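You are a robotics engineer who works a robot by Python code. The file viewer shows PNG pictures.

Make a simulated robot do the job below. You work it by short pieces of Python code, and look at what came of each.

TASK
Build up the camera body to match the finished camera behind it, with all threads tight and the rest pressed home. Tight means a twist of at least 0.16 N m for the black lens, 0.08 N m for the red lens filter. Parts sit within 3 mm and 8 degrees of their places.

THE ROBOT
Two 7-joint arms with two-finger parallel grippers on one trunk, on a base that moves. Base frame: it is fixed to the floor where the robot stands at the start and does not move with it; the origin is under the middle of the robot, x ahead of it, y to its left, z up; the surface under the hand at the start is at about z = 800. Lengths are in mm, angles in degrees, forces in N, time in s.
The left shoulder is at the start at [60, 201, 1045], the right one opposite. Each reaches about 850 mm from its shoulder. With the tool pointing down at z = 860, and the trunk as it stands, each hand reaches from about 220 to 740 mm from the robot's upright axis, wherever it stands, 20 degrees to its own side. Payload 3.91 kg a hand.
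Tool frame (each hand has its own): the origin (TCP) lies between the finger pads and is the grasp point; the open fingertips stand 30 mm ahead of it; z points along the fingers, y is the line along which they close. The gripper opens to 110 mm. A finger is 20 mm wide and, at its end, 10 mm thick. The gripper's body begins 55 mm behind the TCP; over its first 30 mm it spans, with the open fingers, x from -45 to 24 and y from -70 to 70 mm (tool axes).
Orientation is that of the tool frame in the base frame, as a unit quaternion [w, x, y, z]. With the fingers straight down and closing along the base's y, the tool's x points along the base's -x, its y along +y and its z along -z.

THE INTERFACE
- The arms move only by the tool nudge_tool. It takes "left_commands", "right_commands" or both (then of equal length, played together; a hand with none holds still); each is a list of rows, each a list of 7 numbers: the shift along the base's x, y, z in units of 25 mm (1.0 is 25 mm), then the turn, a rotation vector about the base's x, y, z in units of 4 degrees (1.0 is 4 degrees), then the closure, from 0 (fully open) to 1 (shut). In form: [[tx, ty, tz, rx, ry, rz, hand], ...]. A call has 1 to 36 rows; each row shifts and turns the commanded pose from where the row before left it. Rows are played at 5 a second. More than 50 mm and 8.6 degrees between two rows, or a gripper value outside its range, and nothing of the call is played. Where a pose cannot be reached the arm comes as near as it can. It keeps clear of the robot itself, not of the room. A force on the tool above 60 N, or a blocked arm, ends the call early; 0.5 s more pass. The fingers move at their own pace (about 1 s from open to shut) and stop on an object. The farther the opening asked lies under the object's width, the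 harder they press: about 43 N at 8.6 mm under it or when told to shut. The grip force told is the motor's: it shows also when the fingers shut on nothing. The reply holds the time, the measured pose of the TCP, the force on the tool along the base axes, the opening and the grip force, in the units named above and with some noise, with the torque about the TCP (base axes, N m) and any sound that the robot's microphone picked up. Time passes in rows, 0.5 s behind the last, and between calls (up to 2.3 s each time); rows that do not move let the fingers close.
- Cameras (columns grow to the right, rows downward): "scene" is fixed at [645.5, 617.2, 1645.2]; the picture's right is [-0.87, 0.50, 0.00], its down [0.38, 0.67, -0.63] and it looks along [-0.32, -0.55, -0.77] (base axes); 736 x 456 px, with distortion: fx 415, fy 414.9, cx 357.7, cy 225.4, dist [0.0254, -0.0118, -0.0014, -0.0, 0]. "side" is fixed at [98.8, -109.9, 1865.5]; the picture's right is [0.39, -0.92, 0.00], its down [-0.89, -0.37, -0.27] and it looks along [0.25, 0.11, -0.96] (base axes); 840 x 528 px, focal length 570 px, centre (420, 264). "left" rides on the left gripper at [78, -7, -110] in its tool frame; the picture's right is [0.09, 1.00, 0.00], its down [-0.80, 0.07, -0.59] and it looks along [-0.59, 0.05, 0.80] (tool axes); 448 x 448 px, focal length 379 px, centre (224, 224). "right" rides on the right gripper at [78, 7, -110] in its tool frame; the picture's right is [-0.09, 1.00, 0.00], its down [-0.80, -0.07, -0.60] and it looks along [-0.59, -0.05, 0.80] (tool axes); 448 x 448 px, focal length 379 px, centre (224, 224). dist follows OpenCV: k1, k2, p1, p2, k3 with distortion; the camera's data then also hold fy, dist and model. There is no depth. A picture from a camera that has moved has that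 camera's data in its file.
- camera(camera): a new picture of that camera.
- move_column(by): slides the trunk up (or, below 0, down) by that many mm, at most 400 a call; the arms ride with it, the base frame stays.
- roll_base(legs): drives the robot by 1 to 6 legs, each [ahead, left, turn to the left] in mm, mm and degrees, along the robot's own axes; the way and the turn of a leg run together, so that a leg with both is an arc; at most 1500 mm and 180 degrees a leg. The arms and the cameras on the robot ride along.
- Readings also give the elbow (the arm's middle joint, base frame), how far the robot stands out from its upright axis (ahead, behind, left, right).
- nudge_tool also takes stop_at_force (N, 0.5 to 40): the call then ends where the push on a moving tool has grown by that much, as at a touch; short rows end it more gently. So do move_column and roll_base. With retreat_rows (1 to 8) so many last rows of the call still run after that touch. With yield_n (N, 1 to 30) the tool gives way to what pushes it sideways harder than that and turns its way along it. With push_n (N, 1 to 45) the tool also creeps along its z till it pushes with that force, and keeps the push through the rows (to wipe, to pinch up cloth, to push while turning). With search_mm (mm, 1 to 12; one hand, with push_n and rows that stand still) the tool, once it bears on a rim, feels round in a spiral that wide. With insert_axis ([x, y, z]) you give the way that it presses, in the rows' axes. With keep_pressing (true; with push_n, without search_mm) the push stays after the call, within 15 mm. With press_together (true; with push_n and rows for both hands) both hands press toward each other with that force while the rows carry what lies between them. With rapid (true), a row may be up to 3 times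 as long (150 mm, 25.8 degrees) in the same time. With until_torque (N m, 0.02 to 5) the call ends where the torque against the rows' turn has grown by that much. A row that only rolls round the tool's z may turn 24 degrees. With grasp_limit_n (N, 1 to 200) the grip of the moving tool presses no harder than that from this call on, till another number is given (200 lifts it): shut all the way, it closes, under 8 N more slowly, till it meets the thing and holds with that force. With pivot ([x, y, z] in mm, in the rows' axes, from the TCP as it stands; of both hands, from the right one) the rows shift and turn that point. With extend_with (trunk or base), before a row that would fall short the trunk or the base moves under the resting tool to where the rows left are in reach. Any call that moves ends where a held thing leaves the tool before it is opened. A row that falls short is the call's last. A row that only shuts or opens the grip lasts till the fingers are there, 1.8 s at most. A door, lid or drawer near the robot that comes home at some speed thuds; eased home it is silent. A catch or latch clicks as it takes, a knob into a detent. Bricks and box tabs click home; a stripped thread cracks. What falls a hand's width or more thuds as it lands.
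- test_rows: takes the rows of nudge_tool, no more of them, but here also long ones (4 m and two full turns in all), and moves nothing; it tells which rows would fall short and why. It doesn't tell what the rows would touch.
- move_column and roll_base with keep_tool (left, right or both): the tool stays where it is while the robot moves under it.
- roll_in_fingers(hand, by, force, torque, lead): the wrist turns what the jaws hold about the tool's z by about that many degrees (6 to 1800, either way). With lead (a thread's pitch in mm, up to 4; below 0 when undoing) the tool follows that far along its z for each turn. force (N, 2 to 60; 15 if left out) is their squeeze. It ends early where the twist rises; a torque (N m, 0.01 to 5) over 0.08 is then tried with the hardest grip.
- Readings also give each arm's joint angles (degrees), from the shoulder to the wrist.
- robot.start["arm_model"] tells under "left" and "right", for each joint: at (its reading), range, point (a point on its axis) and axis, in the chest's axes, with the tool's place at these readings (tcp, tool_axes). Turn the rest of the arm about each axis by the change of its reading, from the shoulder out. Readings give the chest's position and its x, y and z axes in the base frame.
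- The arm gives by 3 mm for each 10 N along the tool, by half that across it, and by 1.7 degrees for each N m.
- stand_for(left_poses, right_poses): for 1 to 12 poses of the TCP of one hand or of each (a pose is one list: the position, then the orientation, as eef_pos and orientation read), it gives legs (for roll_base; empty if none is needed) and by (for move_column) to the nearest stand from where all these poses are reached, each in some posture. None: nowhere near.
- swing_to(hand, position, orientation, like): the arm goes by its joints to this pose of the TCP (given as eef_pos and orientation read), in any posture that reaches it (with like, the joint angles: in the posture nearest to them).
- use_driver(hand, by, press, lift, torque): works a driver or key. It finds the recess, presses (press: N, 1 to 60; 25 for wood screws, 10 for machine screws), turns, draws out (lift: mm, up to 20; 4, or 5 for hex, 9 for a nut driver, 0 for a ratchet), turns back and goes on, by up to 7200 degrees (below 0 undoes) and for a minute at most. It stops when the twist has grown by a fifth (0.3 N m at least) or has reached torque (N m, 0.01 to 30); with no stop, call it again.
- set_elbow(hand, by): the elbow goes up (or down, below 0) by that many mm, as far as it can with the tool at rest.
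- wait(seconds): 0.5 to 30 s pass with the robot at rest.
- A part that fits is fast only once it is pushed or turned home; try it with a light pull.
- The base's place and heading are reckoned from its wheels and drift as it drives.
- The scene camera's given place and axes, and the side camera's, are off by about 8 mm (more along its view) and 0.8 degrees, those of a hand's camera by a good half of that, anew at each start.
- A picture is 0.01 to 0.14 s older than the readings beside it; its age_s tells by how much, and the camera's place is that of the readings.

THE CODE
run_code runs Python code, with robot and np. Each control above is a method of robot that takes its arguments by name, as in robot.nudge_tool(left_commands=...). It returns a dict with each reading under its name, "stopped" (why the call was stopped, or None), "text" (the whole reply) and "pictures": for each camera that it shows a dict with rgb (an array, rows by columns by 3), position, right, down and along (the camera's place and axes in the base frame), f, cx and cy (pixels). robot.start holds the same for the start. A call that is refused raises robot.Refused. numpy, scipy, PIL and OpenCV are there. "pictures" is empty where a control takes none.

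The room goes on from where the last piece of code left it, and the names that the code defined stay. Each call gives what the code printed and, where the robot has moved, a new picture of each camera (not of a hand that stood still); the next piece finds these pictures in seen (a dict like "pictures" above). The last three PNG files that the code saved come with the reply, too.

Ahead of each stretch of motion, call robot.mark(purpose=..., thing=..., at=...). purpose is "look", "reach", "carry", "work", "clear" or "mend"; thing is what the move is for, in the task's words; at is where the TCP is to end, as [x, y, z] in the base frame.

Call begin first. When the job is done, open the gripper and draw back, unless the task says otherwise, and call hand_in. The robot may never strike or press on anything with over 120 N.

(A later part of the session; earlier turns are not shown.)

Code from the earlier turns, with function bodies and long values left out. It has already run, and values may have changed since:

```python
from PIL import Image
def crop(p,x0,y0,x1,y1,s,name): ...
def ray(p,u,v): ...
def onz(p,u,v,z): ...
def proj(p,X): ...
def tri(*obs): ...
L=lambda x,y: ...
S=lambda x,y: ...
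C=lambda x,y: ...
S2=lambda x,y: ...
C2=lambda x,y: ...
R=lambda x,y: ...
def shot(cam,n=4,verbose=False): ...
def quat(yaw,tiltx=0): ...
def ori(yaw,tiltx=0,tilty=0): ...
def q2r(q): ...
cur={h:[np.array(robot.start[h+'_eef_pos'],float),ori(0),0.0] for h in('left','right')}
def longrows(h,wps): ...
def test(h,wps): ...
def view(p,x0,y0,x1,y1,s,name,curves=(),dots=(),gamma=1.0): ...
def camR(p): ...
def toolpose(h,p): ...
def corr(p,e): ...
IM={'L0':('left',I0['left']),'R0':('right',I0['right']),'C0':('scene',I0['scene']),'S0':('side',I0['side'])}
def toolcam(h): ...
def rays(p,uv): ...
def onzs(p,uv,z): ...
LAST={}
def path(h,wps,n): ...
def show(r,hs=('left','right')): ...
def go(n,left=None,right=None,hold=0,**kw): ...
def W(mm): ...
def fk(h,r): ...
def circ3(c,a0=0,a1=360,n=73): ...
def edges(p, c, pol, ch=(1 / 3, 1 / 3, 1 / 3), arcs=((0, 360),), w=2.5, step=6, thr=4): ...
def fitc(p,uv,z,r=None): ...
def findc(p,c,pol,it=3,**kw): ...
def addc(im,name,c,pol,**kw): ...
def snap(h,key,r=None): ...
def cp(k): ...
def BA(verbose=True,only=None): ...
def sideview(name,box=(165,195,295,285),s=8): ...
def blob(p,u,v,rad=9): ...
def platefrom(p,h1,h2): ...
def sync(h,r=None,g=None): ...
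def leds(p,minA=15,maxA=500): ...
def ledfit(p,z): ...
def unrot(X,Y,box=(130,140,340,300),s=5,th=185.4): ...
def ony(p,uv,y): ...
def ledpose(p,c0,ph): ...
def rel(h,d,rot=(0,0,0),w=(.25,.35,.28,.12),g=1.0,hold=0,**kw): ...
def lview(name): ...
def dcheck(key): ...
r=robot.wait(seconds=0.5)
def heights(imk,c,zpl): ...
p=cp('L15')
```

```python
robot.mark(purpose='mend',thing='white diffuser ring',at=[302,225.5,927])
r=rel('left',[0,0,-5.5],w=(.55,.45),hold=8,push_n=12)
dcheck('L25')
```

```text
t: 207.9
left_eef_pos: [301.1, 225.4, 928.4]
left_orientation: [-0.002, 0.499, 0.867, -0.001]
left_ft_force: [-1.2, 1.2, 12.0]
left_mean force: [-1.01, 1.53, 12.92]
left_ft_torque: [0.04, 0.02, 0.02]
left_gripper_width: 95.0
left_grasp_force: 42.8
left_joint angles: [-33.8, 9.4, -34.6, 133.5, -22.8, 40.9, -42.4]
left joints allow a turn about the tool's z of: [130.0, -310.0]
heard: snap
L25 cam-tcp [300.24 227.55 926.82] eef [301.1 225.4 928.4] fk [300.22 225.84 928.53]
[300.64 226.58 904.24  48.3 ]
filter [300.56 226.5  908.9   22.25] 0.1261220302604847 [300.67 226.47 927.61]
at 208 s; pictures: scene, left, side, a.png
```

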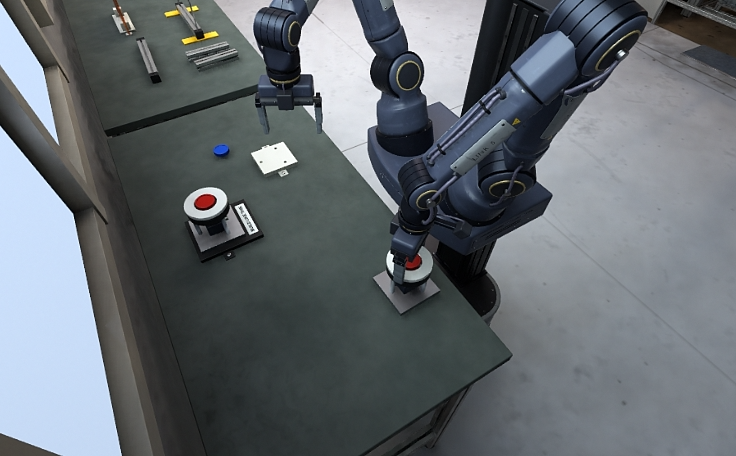

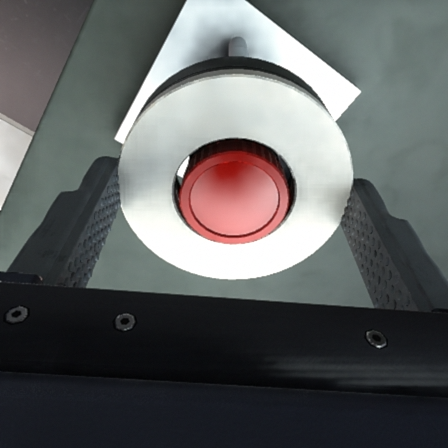

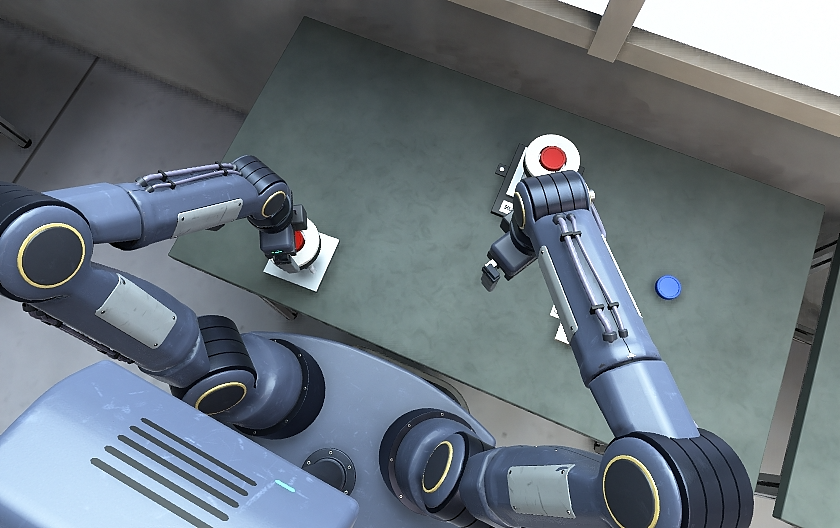

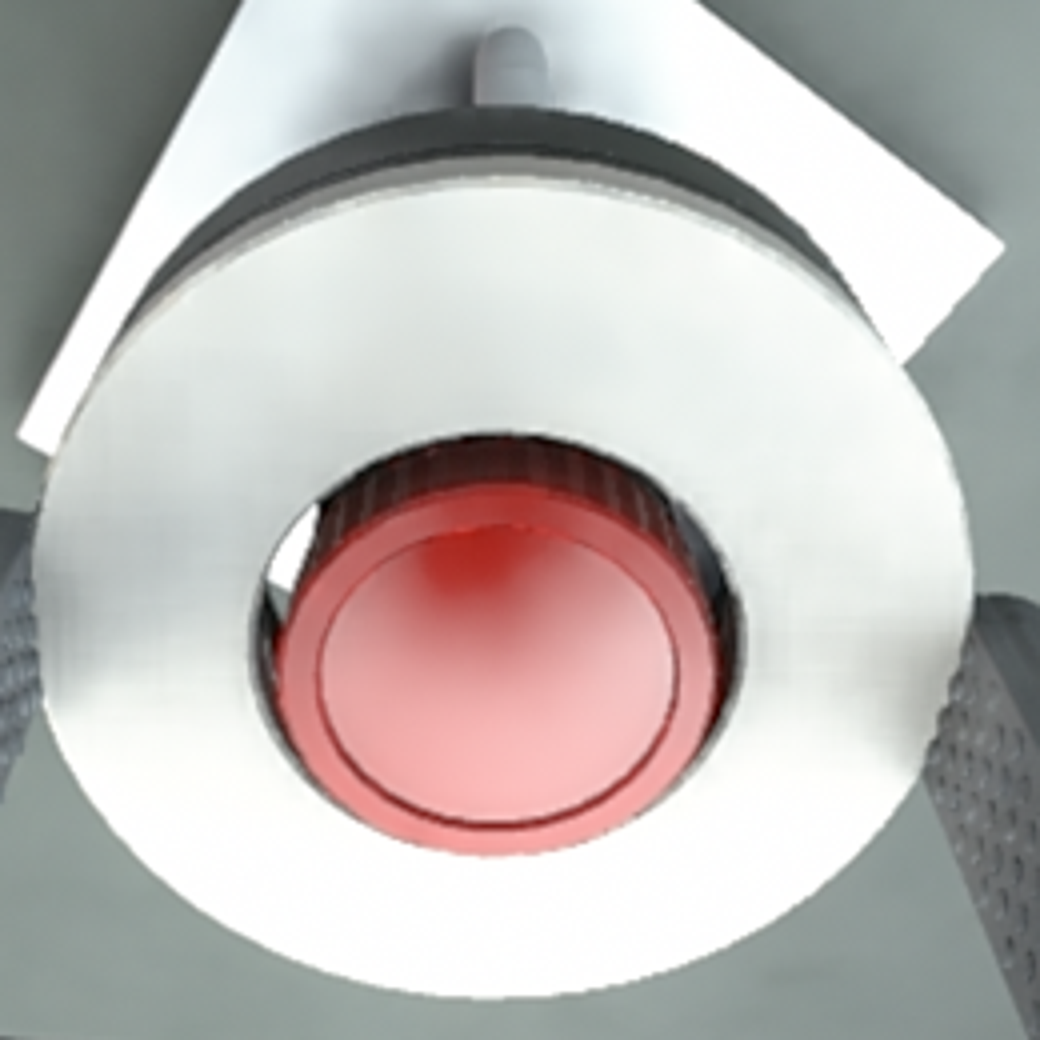

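```python
robot.mark(purpose='work',thing='white diffuser ring',at=[301,226,928.5])
def step(dz):
    r=robot.nudge_tool(left_commands=[[0,0,dz/25,0,0,0,1]]+[[0,0,0,0,0,0,1]]*3);LAST['r']=r
    print(round(dz,2),r['left_mean force'],r['left_ft_force'],r['left_eef_pos'],r.get('heard'));return (2*r['left_mean force'][2]+r['left_ft_force'][2])/3,r.get('heard')
f,hd=step(0.4)
for i in range(4):
    if f<-1.6 or hd: break
    f,hd=step(float(max(0.25,(f+2.0)*0.2)))
dcheck('L26')
```

```text
0.4 [-0.46, 1.18, 8.67] [-1.3, 0.6, 8.4] [301.0, 225.4, 928.4] None
2.12 [0.36, 0.45, 2.22] [0.6, 0.9, 2.1] [301.0, 225.4, 928.4] None
0.84 [-0.08, 2.05, -1.0] [0.0, 2.8, -1.7] [301.0, 225.4, 928.4] None
0.25 [-1.06, 2.5, -0.84] [-2.0, 2.5, -0.8] [301.1, 225.3, 928.4] None
0.25 [-1.43, 2.57, -0.81] [-0.5, 2.3, -1.0] [301.1, 225.3, 928.4] None
L26 cam-tcp [300.3  227.45 926.81] eef [301.1 225.3 928.4] fk [299.88 225.61 928.44]
[300.61 226.51 904.23  48.28]
filter [300.56 226.47 908.9   22.23] 0.12478313391478647 [300.7  226.38 927.6 ]
at 212 s; pictures: scene, side, a.png
```

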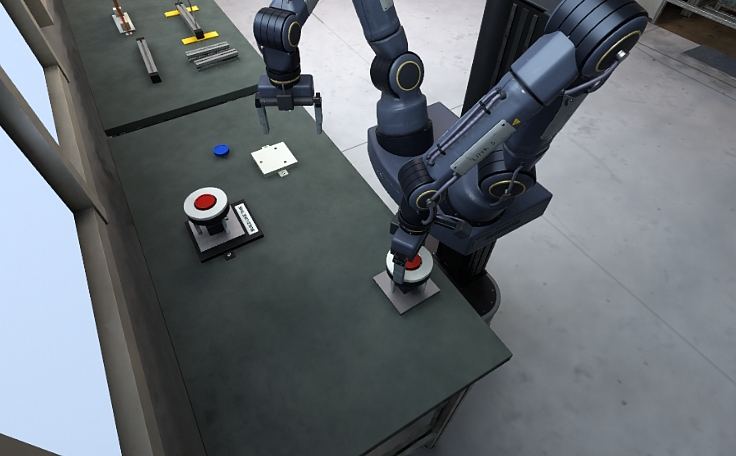

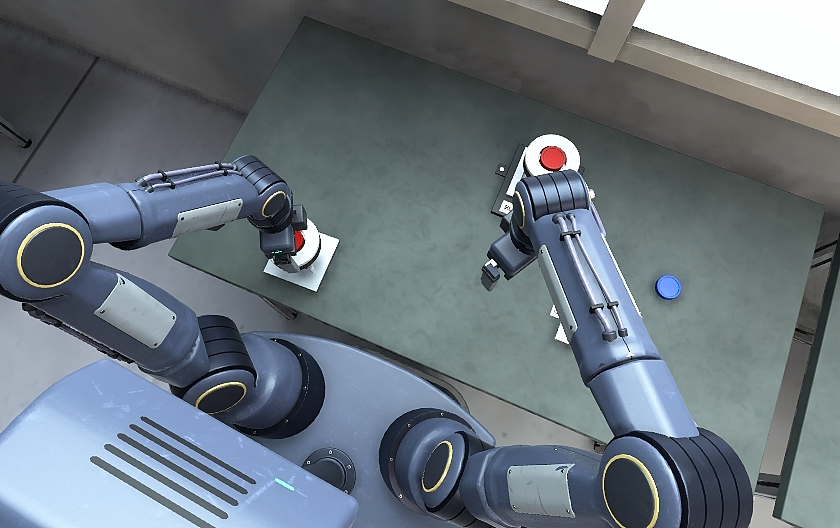

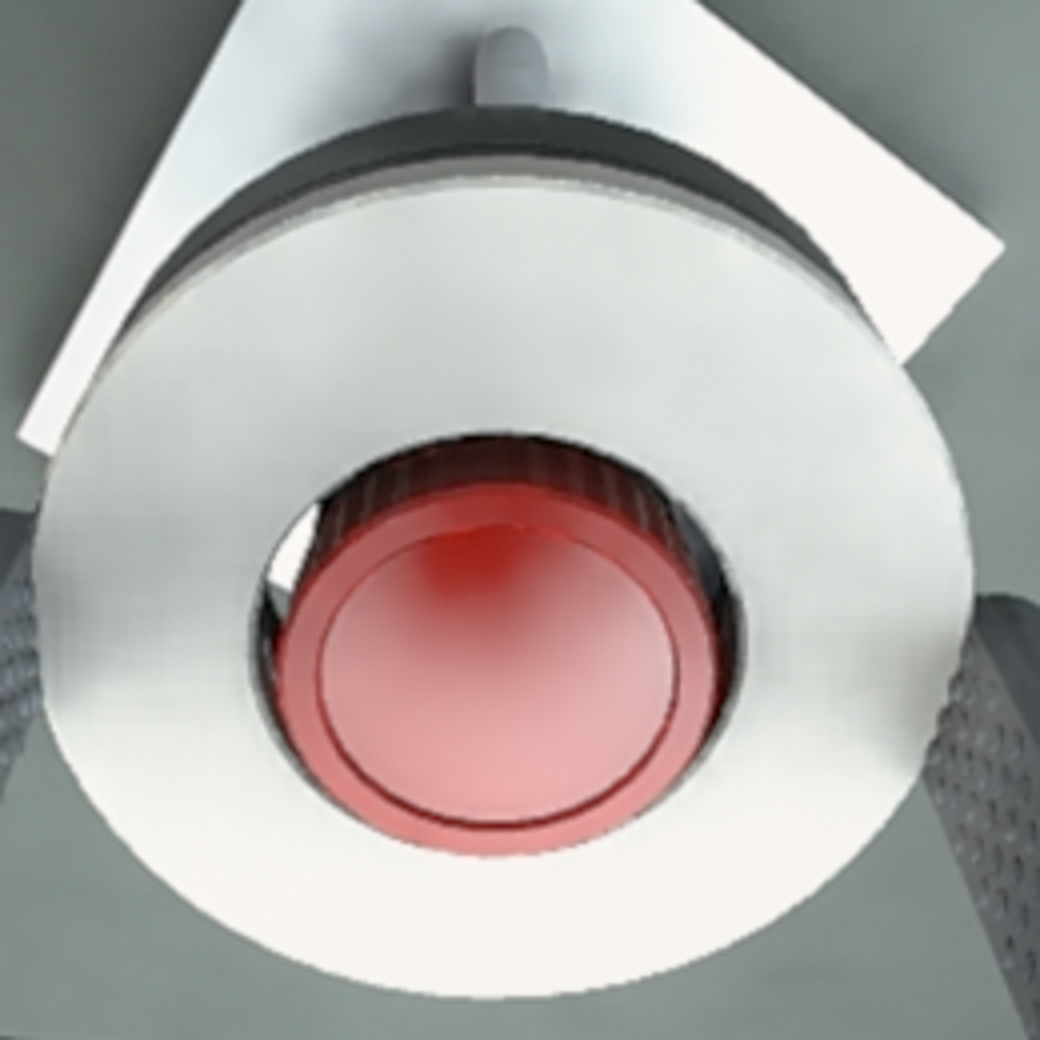

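```python
f,hd=step(0.45)
if f>-1.6 and not hd: f,hd=step(0.4)
dcheck('L27')
```

```text
0.45 [-0.39, -0.83, -4.74] [-1.6, -1.0, -6.0] [301.1, 225.6, 928.4] None
L27 cam-tcp [300.34 227.71 926.86] eef [301.1 225.6 928.4] fk [300.11 225.7  928.55]
[300.63 226.76 904.26  48.3 ]
filter [300.56 226.68 908.9   22.25] 0.12531528312003495 [300.72 226.66 927.63]
at 213 s; pictures: scene, side, a.png
```

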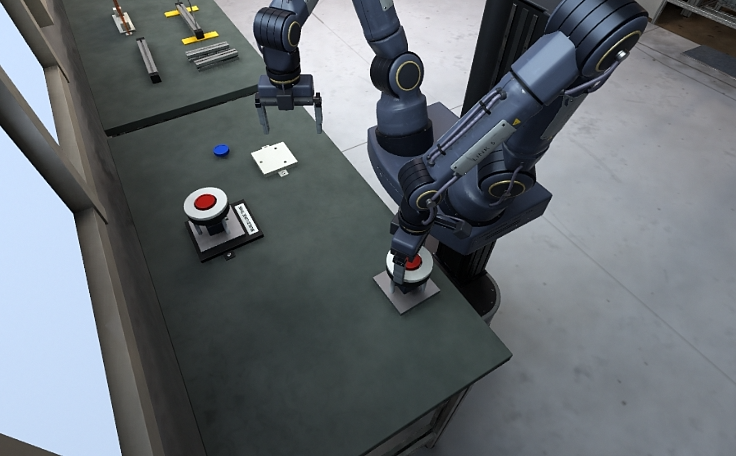

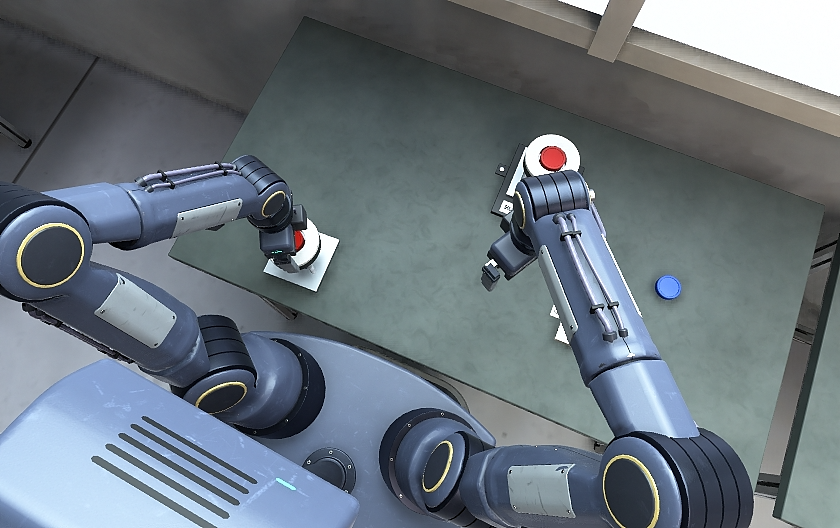

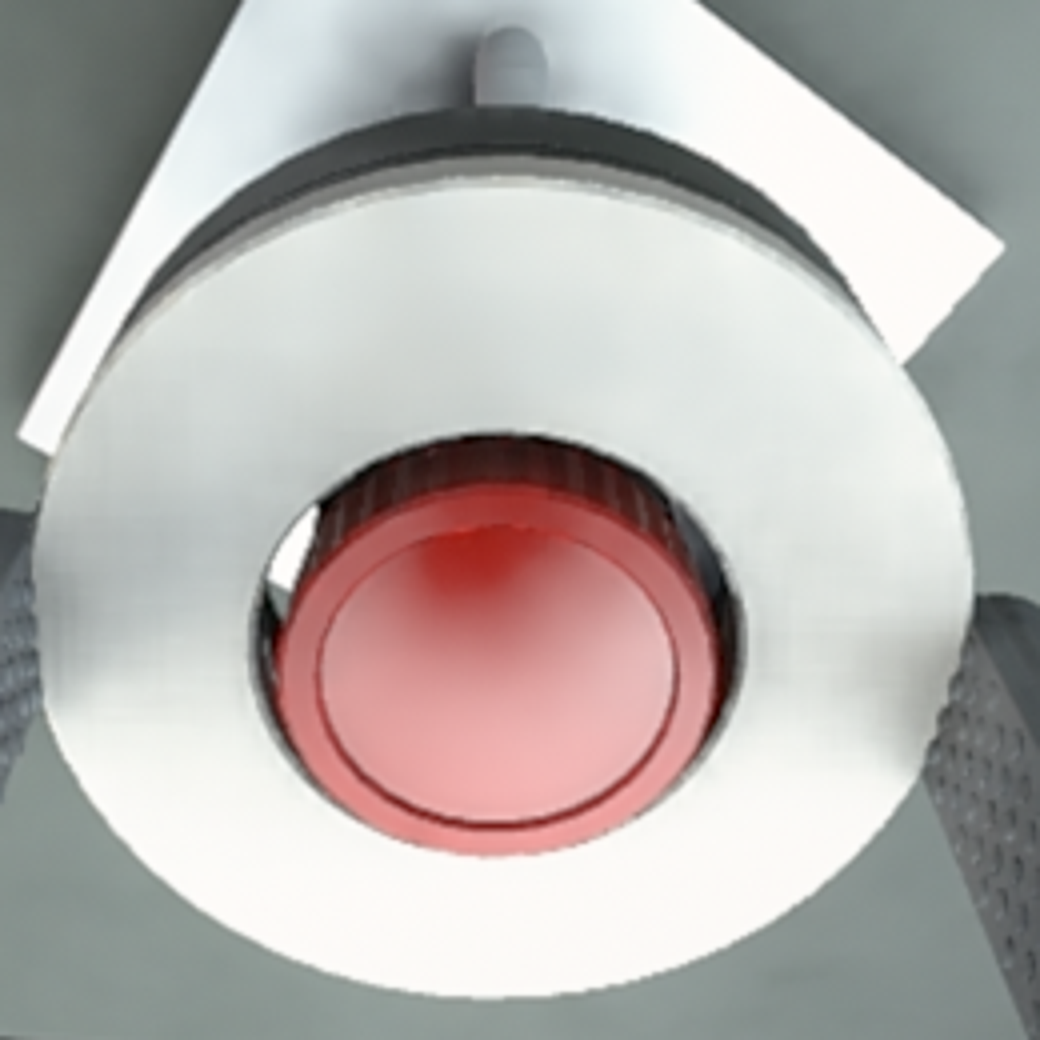

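```python
robot.mark(purpose='clear',thing='white diffuser ring',at=[300,400,1050])
r=robot.nudge_tool(left_commands=[[0,0,-1.6/25,0,0,0,1],[0,0,0,0,0,0,1],[0,0,0,0,0,0,0]]);show(r,['left'])
if r['left_gripper_width']>105 and not r.get('heard'):
    sync('left',g=0.0)
    r=go(12,left=[([*cur['left'][0][:2],965],ori(-60),0),([300,400,1050],ori(-60),0)])
IM['C7']=('scene',shot('scene',3));IM['S7']=('side',shot('side',3))
for k in('C7','S7'): heights(k,[301,226.5],811.7)
a=view(IM['C7'][1],365,230,450,320,6,None,gamma=.6);b=view(IM['C7'][1],175,178,270,268,6,None,gamma=.6)
Image.fromarray(np.hstack([np.array(a),np.array(b)])).save('a.png')
a=view(IM['S7'][1],255,205,345,300,6,None);b=view(IM['S4'][1],500,128,590,223,6,None)
Image.fromarray(np.hstack([np.array(a),np.array(b)])).save('b.png')
```

```text
t: 214.3
left_eef_pos: [301.0, 226.6, 926.3]
left_orientation: [-0.002, 0.499, 0.866, -0.002]
left_ft_force: [0.3, 1.5, 0.6]
left_mean force: [-0.72, 0.15, 0.05]
left_ft_torque: [0.03, 0.03, -0.04]
left_gripper_width: 110.1
left_grasp_force: 0.0
left_joint angles: [-33.7, 9.5, -34.5, 133.6, -22.8, 40.9, -42.5]
left joints allow a turn about the tool's z of: [130.0, -310.0]
t: 217.2
left_eef_pos: [298.5, 398.1, 1051.9]
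left_orientation: [0.0, 0.499, 0.867, 0.001]
left_ft_force: [1.0, 0.3, 0.8]
left_ft_torque: [0.01, 0.0, 0.02]
left_gripper_width: 110.1
left_grasp_force: 0.0
left_joint angles: [-30.7, -11.5, -47.8, 110.1, -29.0, 73.3, -69.5]
left joints allow a turn about the tool's z of: [140.0, -250.0]
C7 [300.91 227.72 908.2   22.32] [300.89 227.43 902.7   48.75] filter above diffuser 5.18
S7 [301.   227.42 908.2   22.89] [301.   227.3  902.7   49.36] filter above diffuser 5.76
at 217 s; pictures: scene, left, side, a.png, b.png
```

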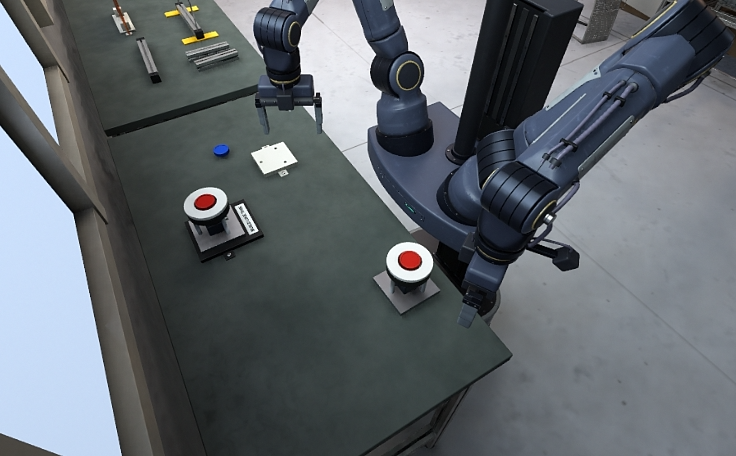

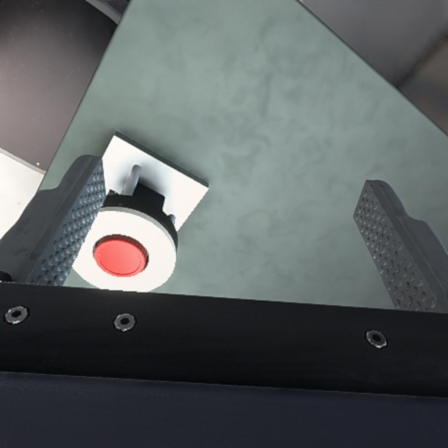

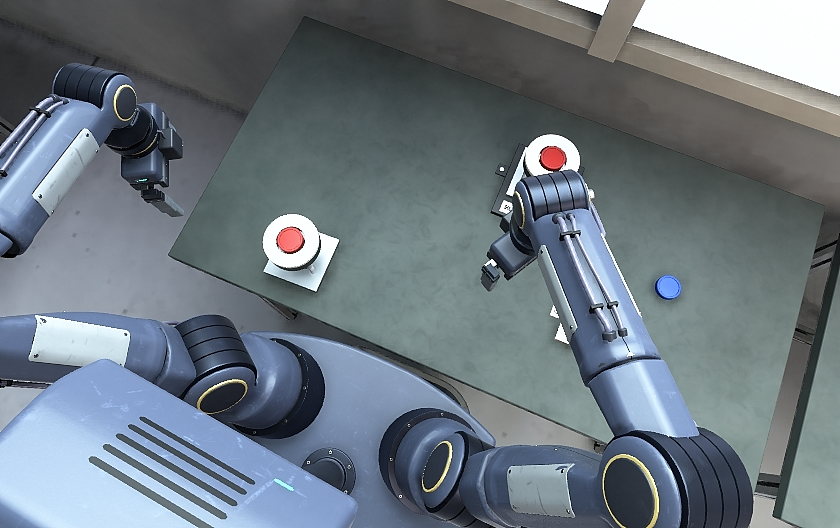

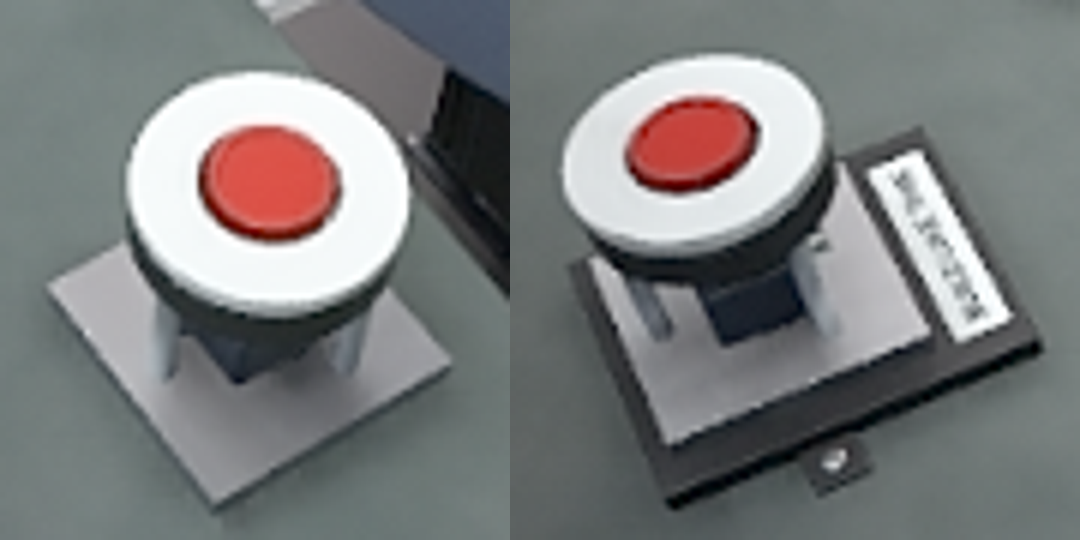

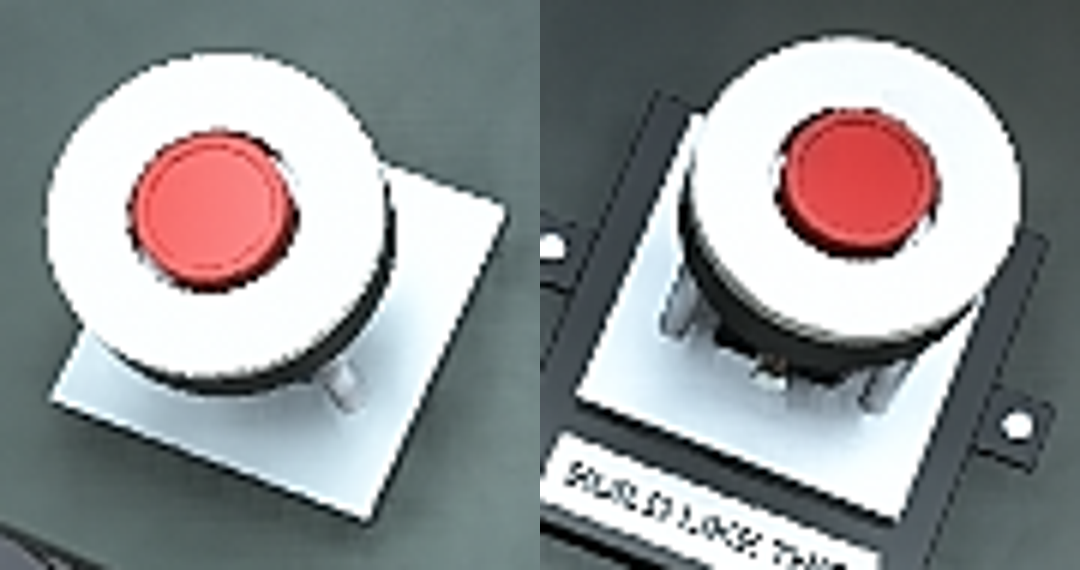

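Request:
hand_in()

```text
Handed in.
```

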